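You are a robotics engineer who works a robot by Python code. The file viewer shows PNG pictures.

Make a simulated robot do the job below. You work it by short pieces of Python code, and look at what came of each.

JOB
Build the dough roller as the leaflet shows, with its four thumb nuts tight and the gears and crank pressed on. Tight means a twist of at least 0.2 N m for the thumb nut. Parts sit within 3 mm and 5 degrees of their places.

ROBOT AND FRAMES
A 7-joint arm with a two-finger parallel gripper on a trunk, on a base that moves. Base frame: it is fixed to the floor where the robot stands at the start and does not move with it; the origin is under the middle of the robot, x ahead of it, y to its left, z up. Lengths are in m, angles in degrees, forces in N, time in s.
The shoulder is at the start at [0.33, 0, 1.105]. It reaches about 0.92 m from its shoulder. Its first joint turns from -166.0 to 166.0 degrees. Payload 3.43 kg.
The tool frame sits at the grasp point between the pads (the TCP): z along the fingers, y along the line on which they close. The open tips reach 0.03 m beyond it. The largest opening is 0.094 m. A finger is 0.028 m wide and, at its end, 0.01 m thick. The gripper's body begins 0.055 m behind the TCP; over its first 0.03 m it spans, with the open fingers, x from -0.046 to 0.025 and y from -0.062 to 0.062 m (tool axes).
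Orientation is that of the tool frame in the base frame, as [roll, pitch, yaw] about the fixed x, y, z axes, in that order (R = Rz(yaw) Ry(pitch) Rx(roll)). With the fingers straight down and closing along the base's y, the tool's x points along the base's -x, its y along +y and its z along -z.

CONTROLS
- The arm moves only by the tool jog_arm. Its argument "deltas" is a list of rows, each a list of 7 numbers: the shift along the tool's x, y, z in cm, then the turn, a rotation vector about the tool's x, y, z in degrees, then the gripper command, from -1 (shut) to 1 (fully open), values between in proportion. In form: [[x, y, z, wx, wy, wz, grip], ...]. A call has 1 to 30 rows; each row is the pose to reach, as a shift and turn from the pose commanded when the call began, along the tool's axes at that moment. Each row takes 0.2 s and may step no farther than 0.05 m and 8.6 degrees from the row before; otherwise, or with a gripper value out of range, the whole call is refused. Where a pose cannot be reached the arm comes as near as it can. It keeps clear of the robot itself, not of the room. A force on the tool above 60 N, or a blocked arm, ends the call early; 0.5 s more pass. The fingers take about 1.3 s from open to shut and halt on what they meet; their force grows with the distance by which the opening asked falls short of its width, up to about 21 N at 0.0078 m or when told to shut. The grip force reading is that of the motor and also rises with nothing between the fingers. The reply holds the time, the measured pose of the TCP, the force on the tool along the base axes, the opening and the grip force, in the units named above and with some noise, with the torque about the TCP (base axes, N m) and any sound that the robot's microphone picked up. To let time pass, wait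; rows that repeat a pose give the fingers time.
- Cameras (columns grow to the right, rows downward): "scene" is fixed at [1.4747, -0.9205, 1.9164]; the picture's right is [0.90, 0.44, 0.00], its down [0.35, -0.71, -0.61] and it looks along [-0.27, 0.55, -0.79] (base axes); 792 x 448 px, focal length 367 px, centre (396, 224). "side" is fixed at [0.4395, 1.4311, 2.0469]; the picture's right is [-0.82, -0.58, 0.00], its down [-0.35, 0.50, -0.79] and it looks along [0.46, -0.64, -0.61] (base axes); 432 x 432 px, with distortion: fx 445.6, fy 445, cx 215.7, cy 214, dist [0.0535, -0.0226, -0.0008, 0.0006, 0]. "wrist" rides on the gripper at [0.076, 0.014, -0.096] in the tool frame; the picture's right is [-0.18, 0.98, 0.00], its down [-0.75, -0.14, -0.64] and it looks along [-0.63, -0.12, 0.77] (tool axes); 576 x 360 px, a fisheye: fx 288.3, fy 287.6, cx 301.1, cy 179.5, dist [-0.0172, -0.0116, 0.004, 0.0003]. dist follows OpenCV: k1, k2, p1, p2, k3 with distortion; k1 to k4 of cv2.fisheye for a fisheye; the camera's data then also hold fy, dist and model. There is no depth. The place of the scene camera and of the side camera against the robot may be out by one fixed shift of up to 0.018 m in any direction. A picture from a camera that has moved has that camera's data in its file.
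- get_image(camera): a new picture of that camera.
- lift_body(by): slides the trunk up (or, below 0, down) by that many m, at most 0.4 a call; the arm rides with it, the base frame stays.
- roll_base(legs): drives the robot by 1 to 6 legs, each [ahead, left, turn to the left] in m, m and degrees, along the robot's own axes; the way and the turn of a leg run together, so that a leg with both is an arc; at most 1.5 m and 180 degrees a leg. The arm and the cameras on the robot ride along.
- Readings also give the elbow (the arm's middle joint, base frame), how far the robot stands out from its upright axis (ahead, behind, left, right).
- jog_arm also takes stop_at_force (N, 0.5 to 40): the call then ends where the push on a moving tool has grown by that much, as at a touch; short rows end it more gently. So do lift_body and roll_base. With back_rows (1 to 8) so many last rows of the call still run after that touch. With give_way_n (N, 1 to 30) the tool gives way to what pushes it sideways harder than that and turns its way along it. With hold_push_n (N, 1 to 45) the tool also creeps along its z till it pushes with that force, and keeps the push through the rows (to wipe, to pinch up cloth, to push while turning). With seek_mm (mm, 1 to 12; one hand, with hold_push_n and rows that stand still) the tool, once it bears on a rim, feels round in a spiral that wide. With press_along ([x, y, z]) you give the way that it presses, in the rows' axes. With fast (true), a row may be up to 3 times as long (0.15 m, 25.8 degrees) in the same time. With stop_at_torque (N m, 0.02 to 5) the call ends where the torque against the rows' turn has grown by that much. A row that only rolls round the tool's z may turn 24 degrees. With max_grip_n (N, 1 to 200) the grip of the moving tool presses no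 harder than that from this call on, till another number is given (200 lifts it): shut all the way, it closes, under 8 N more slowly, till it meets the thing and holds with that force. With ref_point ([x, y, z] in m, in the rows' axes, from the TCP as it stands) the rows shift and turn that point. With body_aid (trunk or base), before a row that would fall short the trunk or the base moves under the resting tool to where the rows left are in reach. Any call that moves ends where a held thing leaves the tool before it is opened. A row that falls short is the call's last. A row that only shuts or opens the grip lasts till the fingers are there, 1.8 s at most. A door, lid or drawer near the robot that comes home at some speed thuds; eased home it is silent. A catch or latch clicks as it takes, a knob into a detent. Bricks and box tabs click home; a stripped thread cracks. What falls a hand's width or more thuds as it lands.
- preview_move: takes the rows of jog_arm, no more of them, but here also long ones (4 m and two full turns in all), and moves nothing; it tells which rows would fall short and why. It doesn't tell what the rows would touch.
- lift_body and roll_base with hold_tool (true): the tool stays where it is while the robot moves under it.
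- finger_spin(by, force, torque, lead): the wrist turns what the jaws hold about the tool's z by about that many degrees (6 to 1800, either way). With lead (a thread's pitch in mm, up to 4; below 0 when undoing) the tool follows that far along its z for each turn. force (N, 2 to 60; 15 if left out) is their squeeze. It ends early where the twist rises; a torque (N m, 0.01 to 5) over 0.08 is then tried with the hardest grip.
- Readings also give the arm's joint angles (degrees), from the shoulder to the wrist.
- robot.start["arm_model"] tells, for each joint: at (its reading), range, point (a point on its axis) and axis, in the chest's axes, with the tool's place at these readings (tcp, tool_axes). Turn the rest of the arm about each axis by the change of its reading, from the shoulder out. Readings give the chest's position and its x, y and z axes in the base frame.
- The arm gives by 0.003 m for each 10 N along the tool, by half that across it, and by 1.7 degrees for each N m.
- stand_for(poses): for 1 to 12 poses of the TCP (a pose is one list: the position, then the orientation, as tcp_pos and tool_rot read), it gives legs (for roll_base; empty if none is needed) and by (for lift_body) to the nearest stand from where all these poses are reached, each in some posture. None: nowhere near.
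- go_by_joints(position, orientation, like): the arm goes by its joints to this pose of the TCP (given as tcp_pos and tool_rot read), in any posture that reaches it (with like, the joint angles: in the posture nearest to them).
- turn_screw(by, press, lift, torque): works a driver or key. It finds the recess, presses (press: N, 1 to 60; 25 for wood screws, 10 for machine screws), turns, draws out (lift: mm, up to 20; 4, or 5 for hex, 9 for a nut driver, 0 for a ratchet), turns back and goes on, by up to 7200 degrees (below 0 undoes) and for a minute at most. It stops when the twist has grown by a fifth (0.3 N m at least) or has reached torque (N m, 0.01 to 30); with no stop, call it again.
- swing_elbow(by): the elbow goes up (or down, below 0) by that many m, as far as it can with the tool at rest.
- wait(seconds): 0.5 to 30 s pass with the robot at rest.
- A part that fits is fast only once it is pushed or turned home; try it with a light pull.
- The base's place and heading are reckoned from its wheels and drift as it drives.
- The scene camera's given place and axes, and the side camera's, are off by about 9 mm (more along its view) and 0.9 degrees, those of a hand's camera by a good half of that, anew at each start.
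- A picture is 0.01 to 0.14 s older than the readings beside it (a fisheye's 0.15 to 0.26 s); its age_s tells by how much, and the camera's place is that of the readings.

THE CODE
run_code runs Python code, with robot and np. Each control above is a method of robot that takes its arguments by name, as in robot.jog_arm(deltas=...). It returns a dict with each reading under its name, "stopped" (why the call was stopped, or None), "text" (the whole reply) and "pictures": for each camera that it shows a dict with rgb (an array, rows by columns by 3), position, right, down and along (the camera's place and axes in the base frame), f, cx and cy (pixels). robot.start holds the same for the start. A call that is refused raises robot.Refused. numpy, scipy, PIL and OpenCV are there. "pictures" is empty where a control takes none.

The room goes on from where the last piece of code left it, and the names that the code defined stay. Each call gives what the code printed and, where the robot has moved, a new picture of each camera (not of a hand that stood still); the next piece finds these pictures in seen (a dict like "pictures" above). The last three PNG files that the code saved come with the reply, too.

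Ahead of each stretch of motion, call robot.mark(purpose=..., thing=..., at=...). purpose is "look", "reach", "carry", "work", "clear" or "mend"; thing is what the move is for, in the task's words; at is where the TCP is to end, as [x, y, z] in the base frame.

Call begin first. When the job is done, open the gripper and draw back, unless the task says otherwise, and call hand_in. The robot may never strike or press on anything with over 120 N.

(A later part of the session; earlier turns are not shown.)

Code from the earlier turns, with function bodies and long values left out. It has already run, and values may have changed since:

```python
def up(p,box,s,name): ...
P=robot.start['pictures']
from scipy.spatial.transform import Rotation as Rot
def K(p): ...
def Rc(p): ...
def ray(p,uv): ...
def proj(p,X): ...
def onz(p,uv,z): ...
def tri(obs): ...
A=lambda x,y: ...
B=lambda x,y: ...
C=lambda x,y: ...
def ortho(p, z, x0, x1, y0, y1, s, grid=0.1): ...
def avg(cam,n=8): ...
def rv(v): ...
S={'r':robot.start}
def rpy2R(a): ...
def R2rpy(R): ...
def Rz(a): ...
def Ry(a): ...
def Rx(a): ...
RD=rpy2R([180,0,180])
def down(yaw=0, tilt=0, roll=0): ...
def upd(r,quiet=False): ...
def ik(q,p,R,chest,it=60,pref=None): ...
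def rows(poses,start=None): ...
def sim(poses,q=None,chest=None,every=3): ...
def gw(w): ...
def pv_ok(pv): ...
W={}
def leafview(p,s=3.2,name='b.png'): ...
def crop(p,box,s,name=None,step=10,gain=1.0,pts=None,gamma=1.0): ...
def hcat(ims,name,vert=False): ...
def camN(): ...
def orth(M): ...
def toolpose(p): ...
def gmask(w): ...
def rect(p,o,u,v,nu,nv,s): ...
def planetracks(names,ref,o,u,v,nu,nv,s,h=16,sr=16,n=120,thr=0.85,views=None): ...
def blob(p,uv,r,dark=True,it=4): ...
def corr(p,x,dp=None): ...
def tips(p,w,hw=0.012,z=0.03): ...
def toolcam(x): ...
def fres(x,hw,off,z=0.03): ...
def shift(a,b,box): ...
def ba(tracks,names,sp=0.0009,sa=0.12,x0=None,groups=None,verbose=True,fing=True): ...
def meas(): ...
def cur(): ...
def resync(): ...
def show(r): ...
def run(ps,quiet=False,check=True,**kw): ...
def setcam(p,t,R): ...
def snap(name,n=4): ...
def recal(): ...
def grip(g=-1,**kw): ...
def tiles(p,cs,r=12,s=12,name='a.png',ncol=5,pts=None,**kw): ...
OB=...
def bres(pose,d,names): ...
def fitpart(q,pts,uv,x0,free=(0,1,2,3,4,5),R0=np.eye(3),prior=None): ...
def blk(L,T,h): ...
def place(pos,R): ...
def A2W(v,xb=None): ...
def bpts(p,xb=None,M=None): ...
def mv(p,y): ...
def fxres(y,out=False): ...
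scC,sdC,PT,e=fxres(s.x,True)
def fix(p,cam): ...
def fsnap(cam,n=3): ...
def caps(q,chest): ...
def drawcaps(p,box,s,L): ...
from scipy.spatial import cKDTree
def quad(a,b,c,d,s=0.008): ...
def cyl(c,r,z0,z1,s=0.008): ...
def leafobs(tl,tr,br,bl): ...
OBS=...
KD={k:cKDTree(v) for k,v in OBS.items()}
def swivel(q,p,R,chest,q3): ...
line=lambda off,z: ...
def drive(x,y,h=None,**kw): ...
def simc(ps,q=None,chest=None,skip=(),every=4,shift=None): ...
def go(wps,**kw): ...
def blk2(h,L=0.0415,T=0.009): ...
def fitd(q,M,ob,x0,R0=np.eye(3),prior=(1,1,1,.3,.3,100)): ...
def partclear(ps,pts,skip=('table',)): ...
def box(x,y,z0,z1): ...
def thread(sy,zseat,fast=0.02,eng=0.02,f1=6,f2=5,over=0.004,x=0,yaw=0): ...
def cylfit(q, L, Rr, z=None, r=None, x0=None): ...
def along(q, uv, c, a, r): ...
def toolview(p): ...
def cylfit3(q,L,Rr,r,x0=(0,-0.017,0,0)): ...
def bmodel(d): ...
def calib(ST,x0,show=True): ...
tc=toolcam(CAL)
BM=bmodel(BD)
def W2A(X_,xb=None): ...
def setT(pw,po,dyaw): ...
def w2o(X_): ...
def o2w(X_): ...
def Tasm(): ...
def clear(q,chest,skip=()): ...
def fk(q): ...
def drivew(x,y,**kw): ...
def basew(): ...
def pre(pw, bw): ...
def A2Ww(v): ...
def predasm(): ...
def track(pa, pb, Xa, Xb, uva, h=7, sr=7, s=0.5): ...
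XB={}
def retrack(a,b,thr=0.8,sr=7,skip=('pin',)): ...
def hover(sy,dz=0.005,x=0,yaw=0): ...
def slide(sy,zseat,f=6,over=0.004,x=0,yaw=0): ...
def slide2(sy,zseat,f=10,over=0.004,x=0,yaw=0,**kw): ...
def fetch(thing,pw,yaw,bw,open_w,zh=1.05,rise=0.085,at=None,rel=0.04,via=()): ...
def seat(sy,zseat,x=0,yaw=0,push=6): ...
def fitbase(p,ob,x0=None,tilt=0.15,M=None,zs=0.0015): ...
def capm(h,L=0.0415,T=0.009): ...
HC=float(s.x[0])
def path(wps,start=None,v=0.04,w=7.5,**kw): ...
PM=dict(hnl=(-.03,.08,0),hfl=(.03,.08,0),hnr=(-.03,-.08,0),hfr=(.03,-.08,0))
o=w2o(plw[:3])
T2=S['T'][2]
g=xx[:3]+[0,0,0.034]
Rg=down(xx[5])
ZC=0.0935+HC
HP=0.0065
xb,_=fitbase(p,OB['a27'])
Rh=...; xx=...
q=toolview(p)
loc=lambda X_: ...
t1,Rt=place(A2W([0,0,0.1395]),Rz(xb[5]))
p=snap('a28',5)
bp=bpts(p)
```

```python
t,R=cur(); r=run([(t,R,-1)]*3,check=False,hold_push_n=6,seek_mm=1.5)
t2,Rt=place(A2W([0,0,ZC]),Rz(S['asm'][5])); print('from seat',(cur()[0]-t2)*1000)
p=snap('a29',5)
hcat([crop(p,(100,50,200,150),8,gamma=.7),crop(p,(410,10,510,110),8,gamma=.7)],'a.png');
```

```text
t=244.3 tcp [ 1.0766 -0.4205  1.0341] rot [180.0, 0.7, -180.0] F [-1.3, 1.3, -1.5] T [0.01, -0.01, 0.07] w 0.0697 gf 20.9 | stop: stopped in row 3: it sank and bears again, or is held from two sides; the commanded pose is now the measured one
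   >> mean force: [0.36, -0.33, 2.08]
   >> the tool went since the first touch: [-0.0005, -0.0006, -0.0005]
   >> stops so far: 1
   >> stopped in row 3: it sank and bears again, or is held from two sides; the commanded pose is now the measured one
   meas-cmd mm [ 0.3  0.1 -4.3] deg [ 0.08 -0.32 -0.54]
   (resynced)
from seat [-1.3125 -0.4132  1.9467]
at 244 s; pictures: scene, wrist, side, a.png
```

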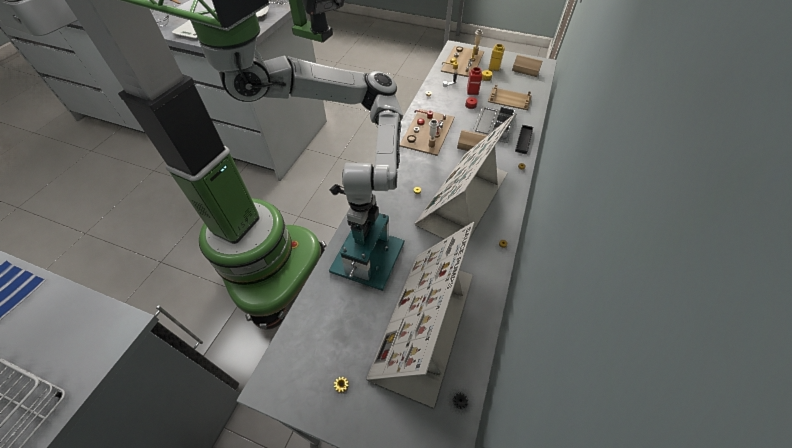

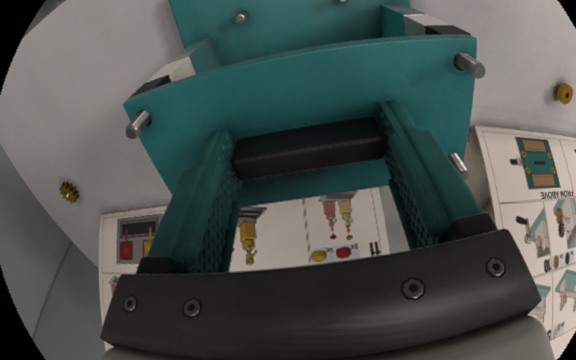

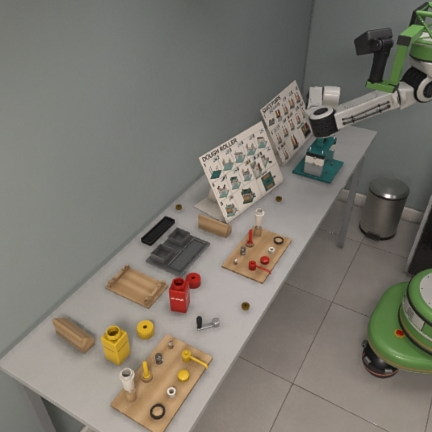

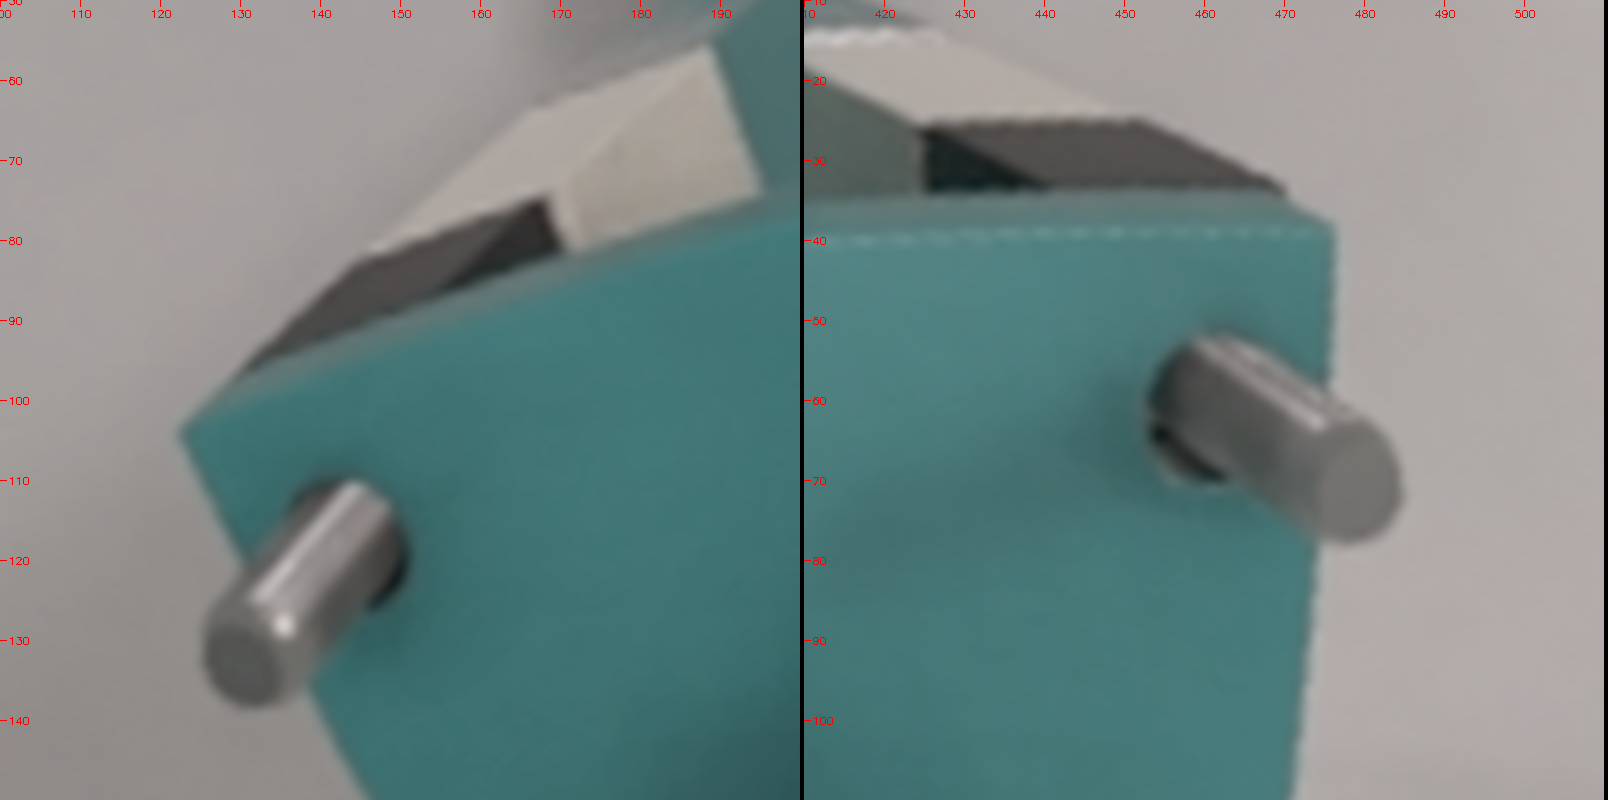

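```python
hcat([crop(W['a4'],(20,180,140,360),4,step=20,gamma=.7,gain=1.3),crop(W['a2'],(0,170,120,350),4,step=20,gamma=.7,gain=1.3),crop(W['a21'],(190,150,310,280),4,step=20,gamma=.7,gain=1.2),crop(W['b2h'],(380,0,440,180),4,step=20,gamma=.7,gain=1.3)],'a.png');
hcat([crop(W['w1g'],(420,45,495,125),8,step=10),crop(W['plh'],(335,160,385,205),12,step=10,gamma=.8)],'b.png');
```

```text
at 244 s; pictures: a.png, b.png
```

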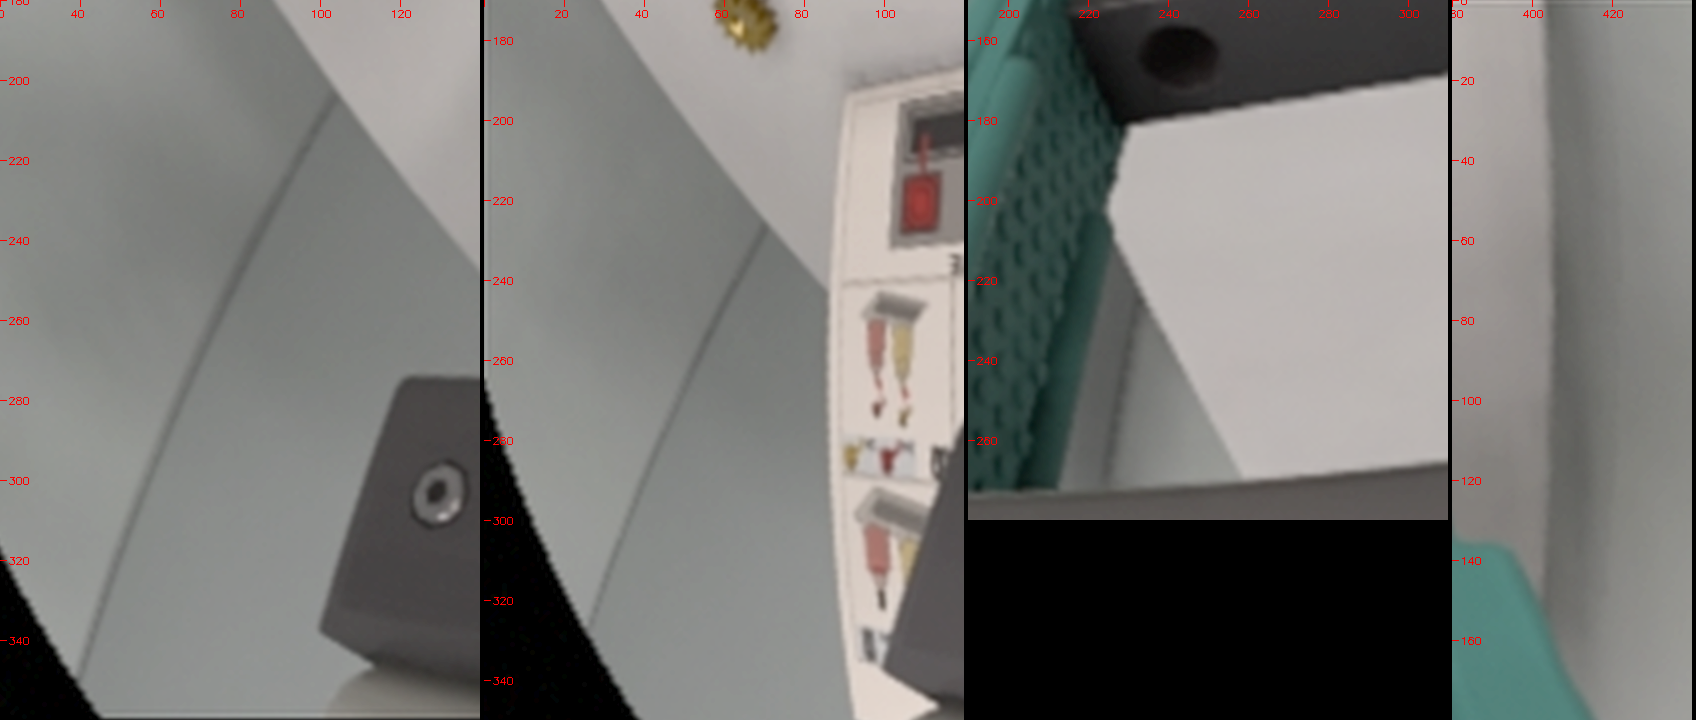

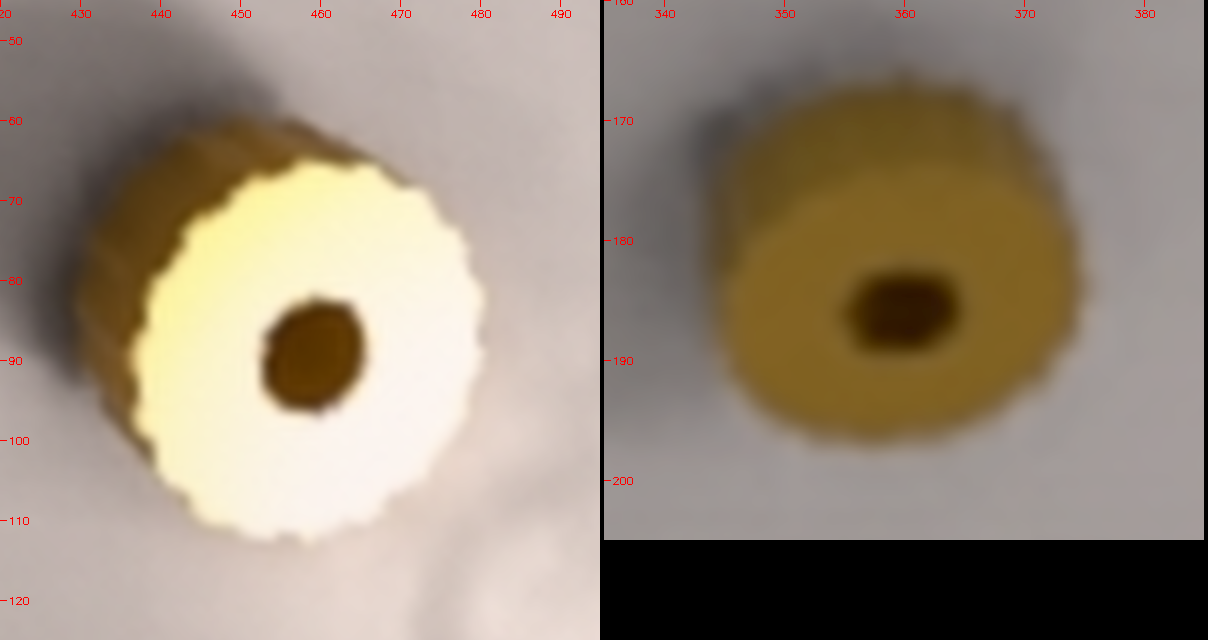

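```python
p0=dict(P['wrist']); setcam(p0,*toolpose(P['wrist']))
nrm=Rz(5.45)@np.array([1,0,0])
print('skirting foot',onz(p0,[(222,207.3),(280,193.5),(311,187.3),(360,175.8),(405,165.8)],0)@nrm)
print('table front',onz(p0,[(240,250),(300,237),(370,222),(425,212)],0.863)@nrm)
crop(p0,(230,170,430,260),7,'a.png',gamma=.7)
print('front edge (world)',onz(scC,[(237,400),(447.5,40)],0.863)@nrm,'back',onz(scC,[(528.5,180),(505.5,302),(478,430),(540,130)],0.863)@nrm)
print('back edge c2h',np.array([[1.4601,0.8193,0],[1.4517,0.9128,0],[1.4421,1.0184,0]])@nrm)
print('nuts',PT['nut3']@nrm,np.array([1.4994,-0.1243,0])@nrm)
q=W['w1g']
for z in(0.873,0.876,0.879):
    e=onz(q,[(459,89.3),(436.6,90),(480.4,88),(461,64.8),(457,112.8),(452.5,89),(465.6,89)],z); print(z,e[0],np.linalg.norm(e[1:]-e[0],axis=1).round(4),np.linalg.norm(onz(q,[(429.3,84),(450,59.7)],0.8625)[:,:2]-e[0,:2],axis=1))
```

```text
skirting foot [1.5527 1.544  1.5493 1.5462 1.5489]
table front [0.9273 0.9183 0.9163 0.9256]
front edge (world) [0.9187 0.9296] back [1.5225 1.5297 1.5267 1.5268]
back edge c2h [1.5313 1.5318 1.5323]
nuts 1.4813781290665737 1.4808162534399227
0.873 [0.9534 0.5631 0.873 ] [0.014  0.0146 0.0143 0.0146 0.0042 0.0044] [0.0139 0.0137]
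0.876 [0.9544 0.5611 0.876 ] [0.0137 0.0142 0.0139 0.0143 0.0041 0.0043] [0.0123 0.0122]
0.879 [0.9554 0.559  0.879 ] [0.0134 0.0139 0.0136 0.014  0.004  0.0042] [0.0109 0.011 ]
at 244 s; pictures: a.png
```

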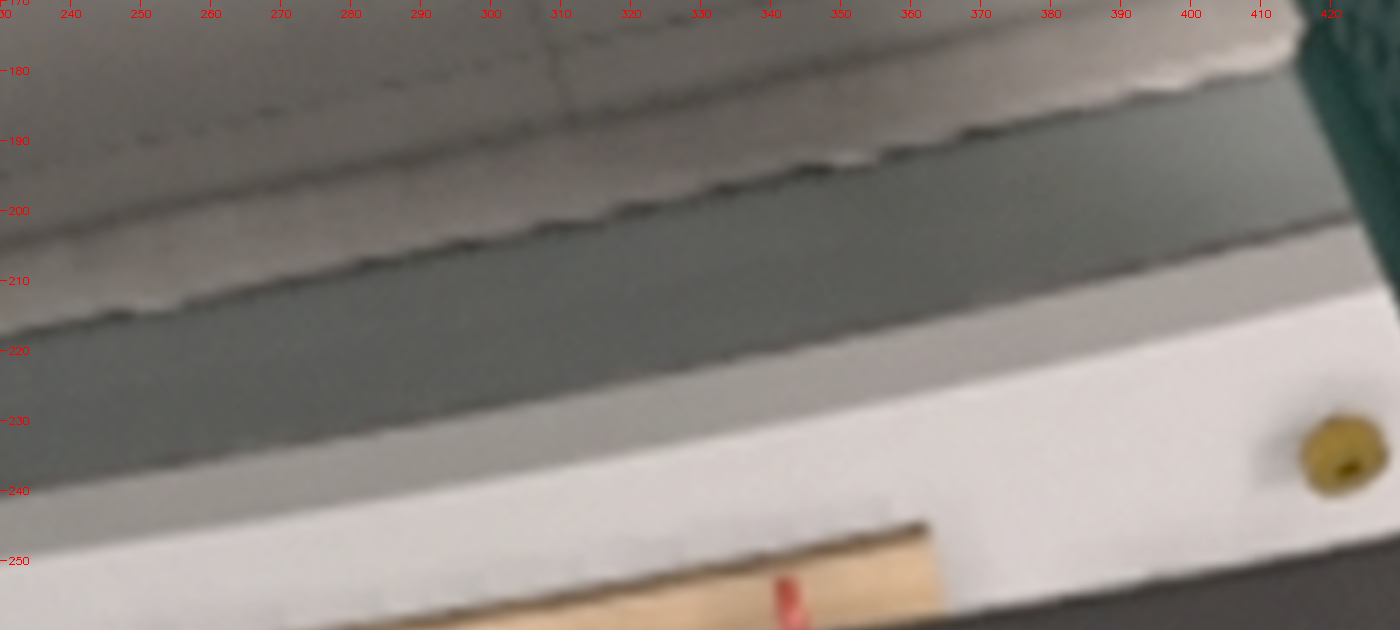

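```python
tng=Rz(5.45)@np.array([0,1,0])
OBS['wall']=quad(nrm*1.545-tng*1.0+[0,0,0.8],nrm*1.545+tng*1.1+[0,0,0.8],nrm*1.545+tng*1.1+[0,0,1.6],nrm*1.545-tng*1.0+[0,0,1.6],0.012); KD['wall']=cKDTree(OBS['wall'])
OB['a29']=dict(tipnr=(130.2,133.3),tipnl=(479.7,71),i1nr=(188.8,55.5),o1nl=(427,14),o2nl=(452.3,24.8),i2nl=(424.5,25.8))
xb,_=fitbase(p,OB['a29']); S['asm']=xb; XB['a29']=xb; Tasm()
ZN=0.874
n2=np.array([1.1381,-0.0237,ZN]); o=w2o(n2); T2=S['T'][2]; t,R=cur()
robot.mark(purpose='clear',thing='top plate',at=list(t+[0,0,0.04]))
grip(gw(0.084),quiet=True)
robot.mark(purpose='reach',thing='first thumb nut',at=list(o+[0,0,0.021]))
go([(t+[0,0,0.04],None,None),(o+[-0.01,-0.17,0.19],down(5+T2),gw(0.05)),(o+[0,0,0.07],down(5+T2),gw(0.044))],v=0.045,blend=0.03,hold=2)
p=snap('n1h',6)
crop(p,(265,75,335,140),12,'a.png',gamma=.8,step=5,pts=proj(p,o));
```

```text
base [ 1.0773 -0.4196  0.8808 -0.2476 -0.1169  0.0455] rms 0.75 max 1.45
t=248.8 tcp [ 1.1346 -0.0843  0.9437] rot [-179.9, 0.2, -179.8] F [-0.1, 0.6, -0.4] T [-0.02, -0.01, 0.0] w 0.045 gf 0.1 | stop: None
   >> mean force: [-0.08, -0.05, 0.21]
   >> stops so far: 1
   meas-cmd mm [-0.2 -0.   0.8] deg [-0.09 -0.18  0.09]
at 249 s; pictures: scene, wrist, side, a.png
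```

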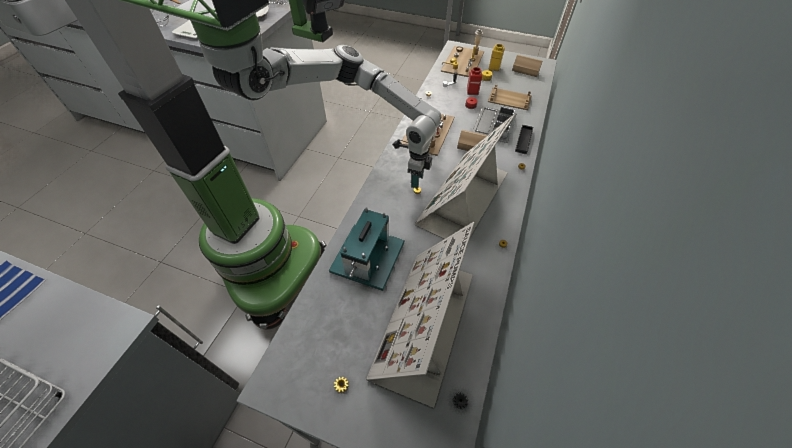

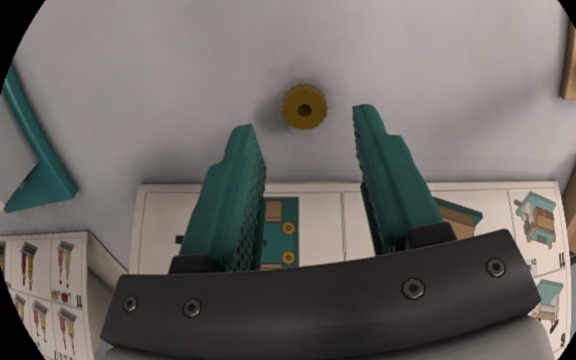

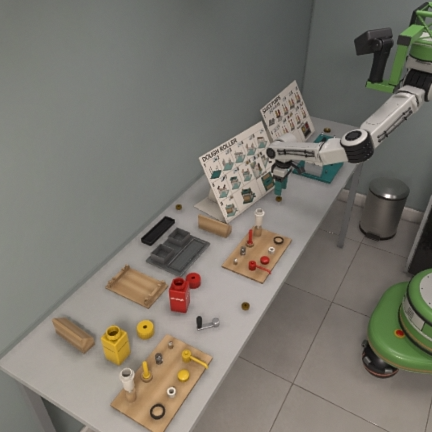

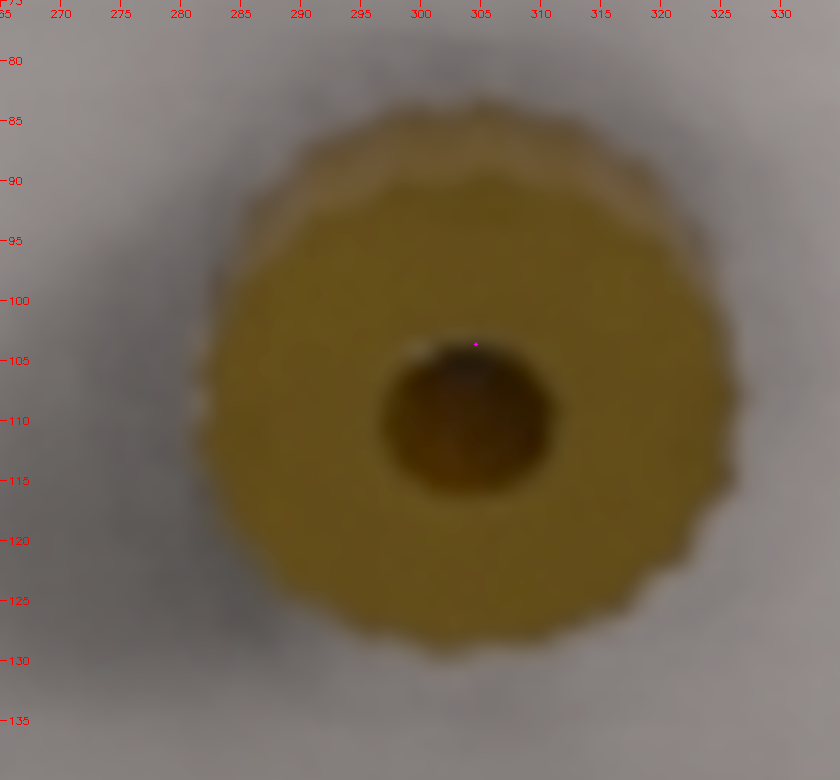

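```python
X_,e=tri([(W['plh'],(359.8,186)),(p,(304,110))]); print(X_,e)
def nutinfo(q,c,rim,bottom,z):
    e=onz(q,[c]+rim,z); rr=np.linalg.norm(e[1:]-e[0],axis=1)
    d=ray(q,bottom); o_=q['position'][:2]-e[0,:2]; A_=d[:2]@d[:2];B_=o_@d[:2];C_=o_@o_-rr.mean()**2; tt=(-B_-np.sqrt(B_*B_-A_*C_))/A_
    print('z',z,'c',e[0],'r',rr.round(4),'height',z-(q['position'][2]+tt*d[2])); return e[0]
for z in(0.874,0.876,0.878): c=nutinfo(p,(304,110),[(281.3,111),(326.7,108),(304,89.3),(303,129.7)],(304,83.3),z)
```

```text
[ 1.1379 -0.0847  0.8757] [array([-0.4,  0.2]), array([ 0.5, -0.3])]
z 0.874 c [ 1.1389 -0.0852  0.874 ] r [0.0138 0.0138 0.0138 0.014 ] height 0.009760172239310916
z 0.876 c [ 1.1379 -0.0851  0.876 ] r [0.0136 0.0137 0.0136 0.0139] height 0.009636772369640889
z 0.878 c [ 1.1369 -0.0849  0.878 ] r [0.0135 0.0135 0.0134 0.0137] height 0.009513372499971307
at 249 s; pictures: none, as the robot has not moved
```

```python
ZN=0.8745; HN=0.010
c=onz(p,(304,110),ZN); g=c+[0,0,0.022]
go([(g+[0,0,0.025],None,None),(g,None,None)],v=0.02,blend=0.015); grip(-1)
S['held']=(np.array([0,0,0.032]),RD)
robot.mark(purpose='carry',thing='first thumb nut',at=list(A2W([-0.03,0.08,0.1358+0.03])))
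t1,Rt=place(A2W([-0.03,0.08,0.1358])+[0,0,0.012],Rz(S['asm'][5]))
go([(g+[0,-0.01,0.15],None,None),(t1+[0,0.05,0.012],Rt,None),(t1,Rt,None)],v=0.04,blend=0.06,hold=2)
p=snap('a30',6)
bp=bpts(p)
crop(p,(100,20,400,220),5.3,'a.png',gamma=.7,step=20,pts=[bp[k] for k in bp if k.startswith(('tip','cor','ptop'))]);
```

```text
t=250.0 tcp [ 1.1394 -0.0841  0.8961] rot [-179.9, 0.2, -179.8] F [-0.1, 0.0, 0.3] T [0.04, 0.0, 0.0] w 0.045 gf 0.0 | stop: None
   >> stops so far: 1
   meas-cmd mm [ 0.4  0.6 -0.5] deg [-0.08 -0.16  0.05]
t=251.1 tcp [ 1.1391 -0.0841  0.8957] rot [-179.9, 0.1, -179.8] F [0.5, -0.5, 0.2] T [-0.01, 0.02, 0.0] w 0.0257 gf 21.5 | stop: None
   >> mean force: [-0.22, 0.06, 0.01]
   >> stops so far: 1
   meas-cmd mm [ 0.1  0.6 -1. ] deg [-0.07 -0.1   0.05]
t=254.0 tcp [ 1.0471 -0.3387  1.0591] rot [179.9, 0.2, 179.8] F [0.7, 1.0, 0.0] T [-0.01, 0.01, 0.03] w 0.0256 gf 20.8 | stop: None
   >> mean force: [0.2, -0.51, -0.63]
   >> stops so far: 1
   meas-cmd mm [-0.1  0.  -0.8] deg [ 0.13 -0.18 -0.28]
at 254 s; pictures: scene, wrist, side, a.png
```

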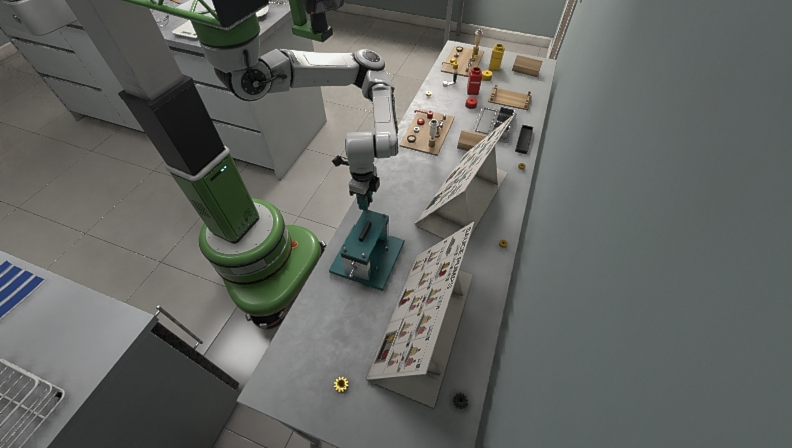

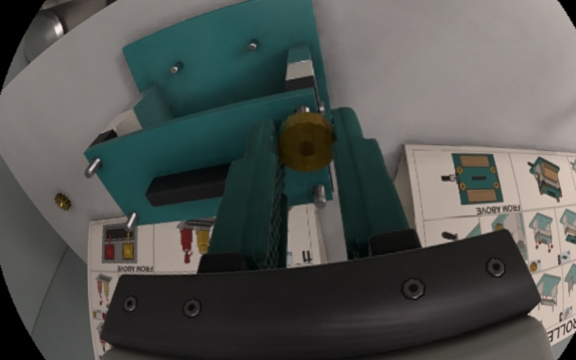

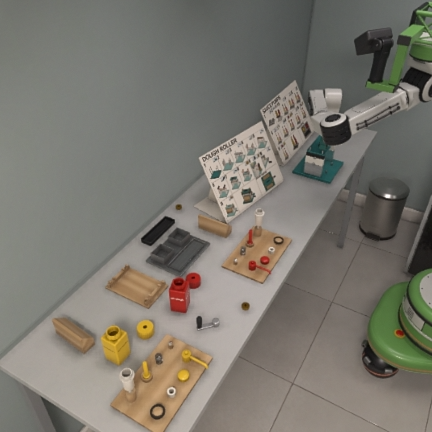

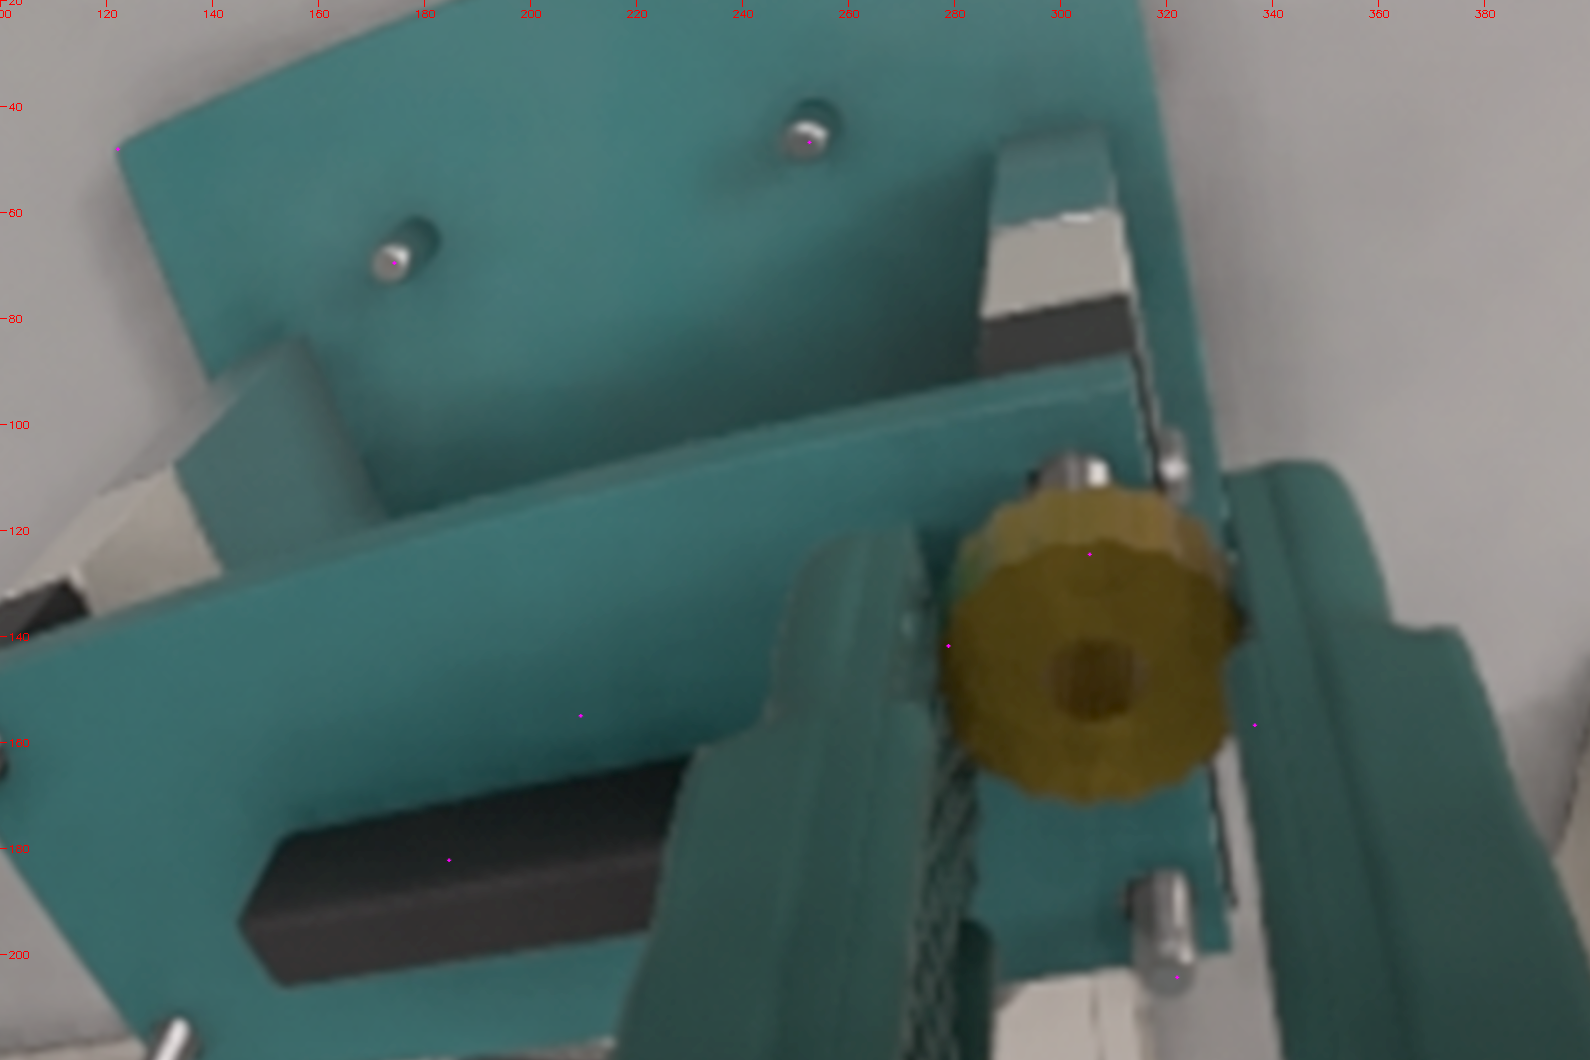

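```python
tiles(p,[(90,172),(130,222),(320,201),(307,148),(304,109)],r=13,gamma=.7,pts=[bp[k] for k in bp if k.startswith(('tip','cor','ptop'))]);
```

```text
at 254 s; pictures: a.png
```

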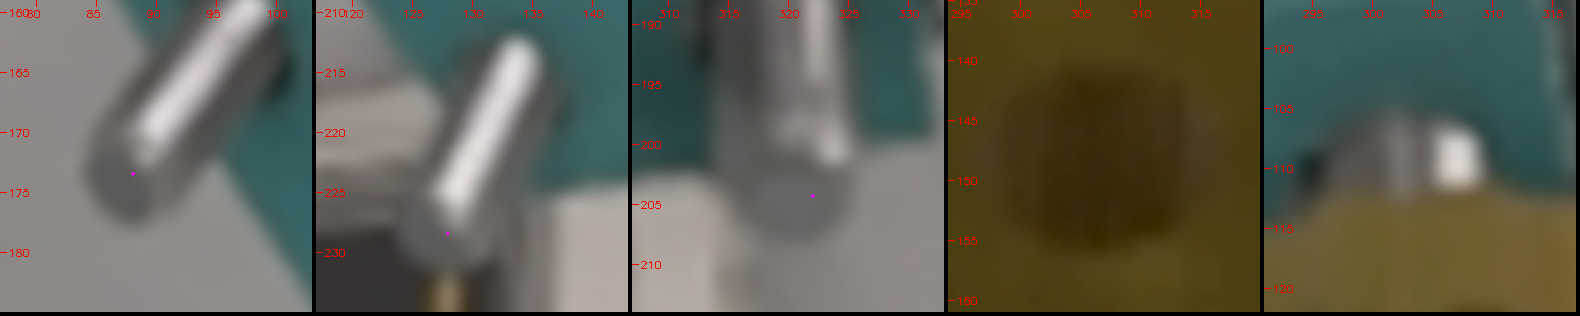

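```python
OB['a30']=dict(tipnr=(87,174),tipfr=(127,229),tipfl=(320.2,204.8),cornr=(121.8,47.7),ptopnr=(173.4,69.6),ptopnl=(251.7,46.4))
xb,_=fitbase(p,OB['a30']); S['asm']=xb; XB['a30']=xb; Tasm()
q=toolview(p)
for z in(-0.021,-0.022,-0.023): c=nutinfo(q,(306.6,148),[(277,148),(335.5,139),(307,122),(307,171.5)],(305,112),z)
c=onz(q,(306.6,148),-0.022)
S['held']=(RD@(c-[0,0,HN]),RD)
def nutdown(sx,sy,f=4):
    tip=A2W([sx*0.03,sy*0.08,0.1358]); h,_=S['held']; R=cur()[1]; R=down(np.degrees(np.arctan2(-R[1,0],-R[0,0]))); t1=tip-R@h; print('corr',(t1-cur()[0])*1000)
    r=go([(t1+[0,0,0.004],R,None),(t1-[0,0,0.012],R,None)],v=0.004,blend=0,stop_at_force=f); print('nut bottom vs tip mm',(cur()[0]-t1)*1000); S['t1']=t1
nutdown(-1,1)
p=snap('a31',4)
crop(p,(265,85,345,180),9,'a.png',gamma=.7);
```

```text
base [ 1.0767 -0.42    0.8813  0.0446  0.0242  0.1963] rms 0.23 max 0.48
z -0.021 c [-0.0006  0.     -0.021 ] r [0.0135 0.0138 0.0136 0.0138] height 0.009497420422889789
z -0.022 c [ 0.0001 -0.0001 -0.022 ] r [0.0136 0.0139 0.0137 0.0139] height 0.009584402916046057
z -0.023 c [ 0.0008 -0.0002 -0.023 ] r [0.0138 0.0141 0.0138 0.014 ] height 0.00967138540920199
corr [ -0.5443  -1.1339 -10.9826]
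t=255.4 tcp [ 1.0455 -0.3395  1.0514] rot [180.0, 0.2, 179.8] F [1.0, 0.3, 0.3] T [0.04, -0.01, 0.01] w 0.0256 gf 21.3 | stop: stopped in row 5: the force on the tool changed by as much as was asked; the commanded pose now lies on the row's line, as far along as the tool got
   >> stops so far: 1
   >> stopped in row 5: the force on the tool changed by as much as was asked; the commanded pose now lies on the row's line, as far along as the tool got
   meas-cmd mm [-0.   0.9 14.9] deg [ 0.01 -0.18 -0.22]
   (resynced)
nut bottom vs tip mm [-0.0156  0.9097  2.8958]
at 255 s; pictures: scene, wrist, side, a.png
```

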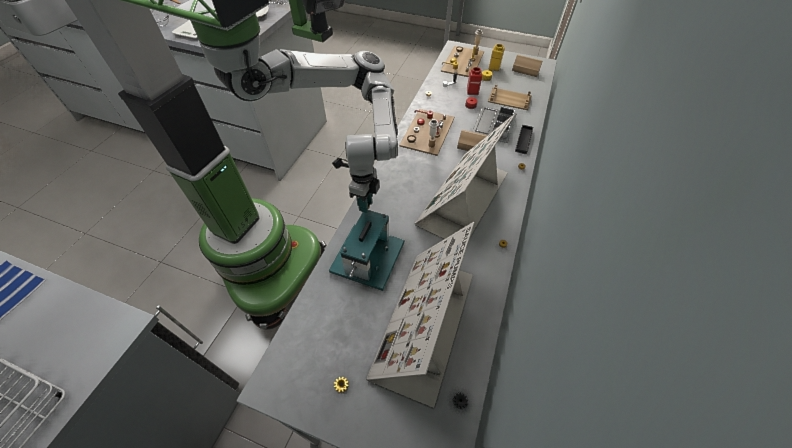

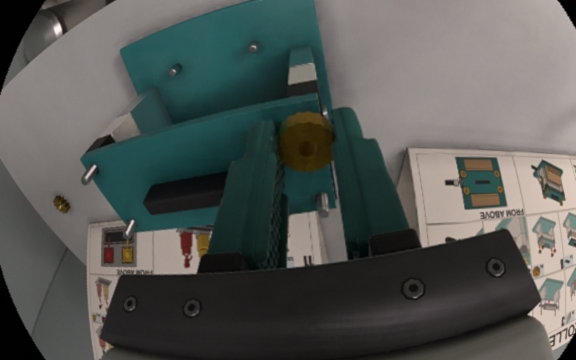

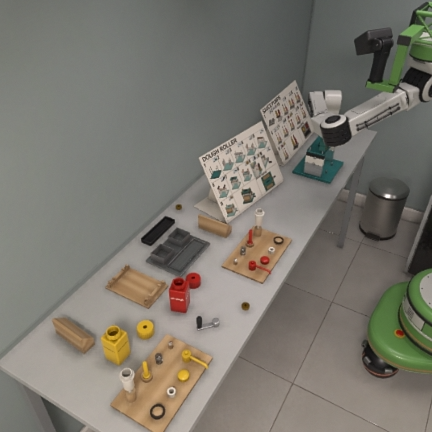

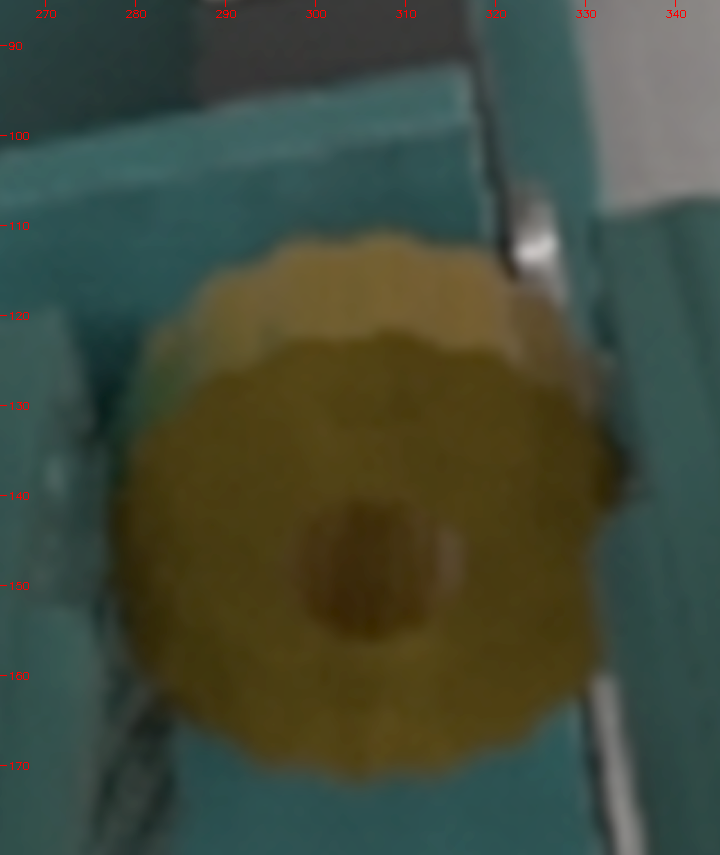

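```python
print([l for l in S['r']['text'].split('\n') if 'joints allow' in l],S['r']['joint angles'])
robot.mark(purpose='work',thing='first thumb nut',at=list(cur()[0]-[0,0,0.016]))
def rollrows(total,step=22,lead=0,g=-1,pre=0):
    t,R=cur(); n=int(np.ceil(abs(total)/step))
    return [(t,R,g)]*pre+[(t+R[:,2]*lead*0.001*a/360,R@Rz(a),g) for a in np.linspace(0,total,n+1)[1:]]
t0=cur()[0].copy()
r=run(rollrows(176,pre=1),check=False,hold_push_n=4)
print((cur()[0]-t0)*1000,S['r']['joint angles'])
p=snap('a32',4)
crop(p,(230,70,390,220),5,'a.png',gamma=.7);
```

```text
["joints allow a turn about the tool's z of: [80.0, -120.0]"] [-66.0, 73.5, 103.7, 122.7, -68.6, -87.7, -64.4]
t=257.7 tcp [ 1.0472 -0.3402  1.0453] rot [-179.9, 0.1, 63.5] F [1.6, 1.5, 0.1] T [0.05, -0.03, -0.01] w 0.0256 gf 21.0 | stop: stopped in row 8: the arm was blocked (upper arm on the robot's body); the commanded pose is now the measured one
   >> the upper arm leant on something, up to 53 N
   >> hardest press of base, trunk or arm so far: 52 N
   >> stops so far: 2
   >> stopped in row 8: the arm was blocked (upper arm on the robot's body); the commanded pose is now the measured one
   meas-cmd mm [ 1.  -1.  -6.6] deg [-0.05  0.29 59.62]
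   (resynced)
[ 1.0213 -1.0252 -6.6163] [-60.3, 86.0, 112.9, 121.5, -74.2, -72.9, 46.5]
at 258 s; hardest press of base, trunk or arm so far: 52 N; pictures: scene, wrist, side, a.png
```

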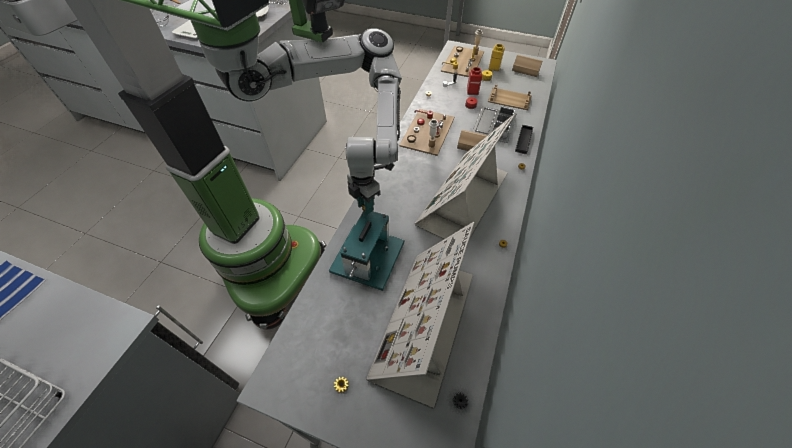

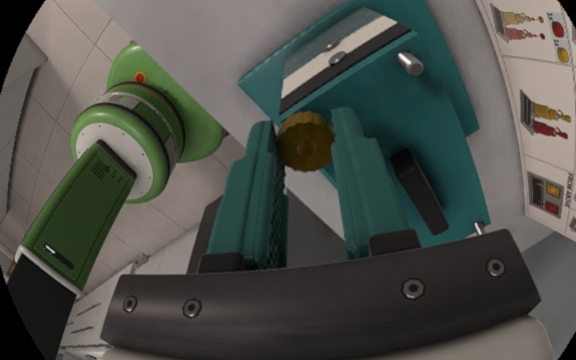

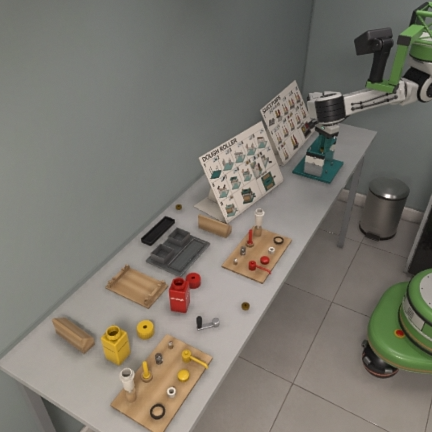

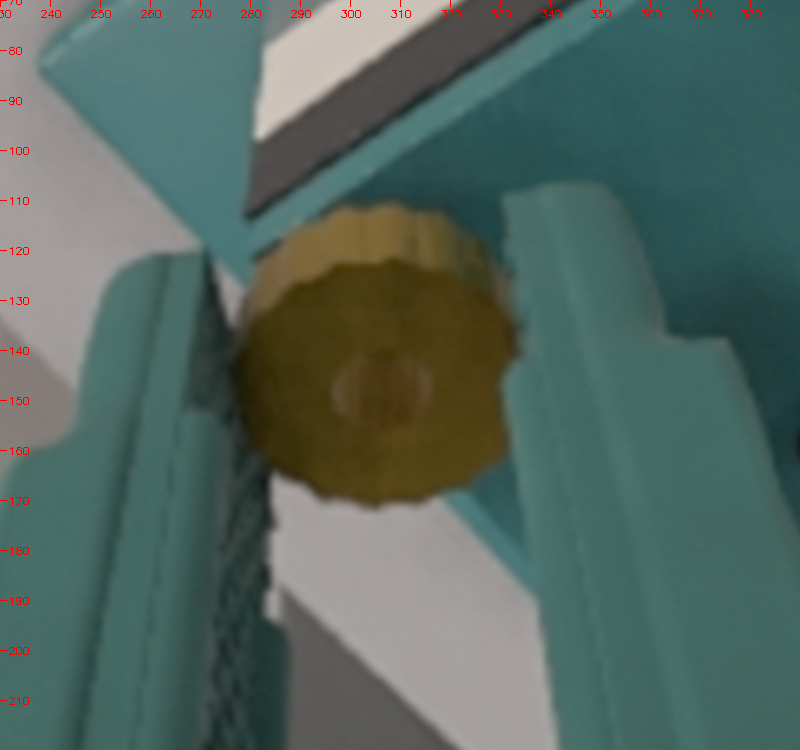

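```python
S['vb']=1
robot.mark(purpose='mend',thing='first thumb nut',at=list(cur()[0]))
r=upd(robot.swing_elbow(by=-0.09)); 
grip(gw(0.05))
print(basew())
drivew(0.43,-0.08,hold_tool=True)
upd(robot.wait(seconds=0.5),True); resync()
print([l for l in S['r']['text'].split('\n') if 'joints allow' in l])
p=snap('a33',5)
crop(p,(220,20,480,230),5,'a.png',gamma=.7,step=20,pts=[v for k,v in bpts(p).items() if k.startswith(('tip','cor','ptop'))]);
```

```text
t=258.9 tcp [ 1.0474 -0.3402  1.0457] rot [-179.9, 0.0, 63.5] F [0.0, -0.5, -0.7] T [0.0, -0.02, 0.0] w 0.0256 gf 21.4 | stop: None
   q [-66.3, 71.7, 103.7, 122.0, -67.3, -88.7, 52.8] elbow [0.9303, -0.0333, 1.2732] base [0.3971, -0.2837, -5.6] chest z 1.3986
   >> the upper arm leant on something, up to 49 N
   >> hardest press of base, trunk or arm so far: 52 N
   >> stops so far: 2
t=259.8 tcp [ 1.0448 -0.3412  1.0449] rot [-179.9, 0.1, 63.4] F [0.6, 0.1, -0.5] T [-0.02, -0.02, -0.01] w 0.0495 gf 0.0 | stop: None
   q [-66.3, 71.7, 103.8, 122.0, -67.3, -88.7, 52.7] elbow [0.9283, -0.0342, 1.2727] base [0.3971, -0.2837, -5.6] chest z 1.3986
   >> mean force: [0.44, -0.06, -0.08]
   >> hardest press of base, trunk or arm so far: 52 N
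   >> stops so far: 2
   meas-cmd mm [-1.5 -0.3 -0.6] deg [ 0.09 -0.01 -0.05]
[ 0.4207 -0.2827  0.    ]
t=264.5 tcp [ 1.0479 -0.3433  1.0456] rot [-180.0, -0.1, 63.3] F [-0.1, -0.5, 0.1] T [0.03, -0.01, 0.03] w 0.0495 gf 0.1 | stop: None
   q [-30.9, 63.0, 94.4, 113.7, -63.5, -97.0, 28.7] elbow [1.067, -0.0108, 1.227] base [0.4258, -0.0884, -5.7] chest z 1.3982
   >> hardest press of base, trunk or arm so far: 52 N
   >> stops so far: 2
[]
at 265 s; hardest press of base, trunk or arm so far: 52 N; pictures: scene, wrist, side, a.png
```

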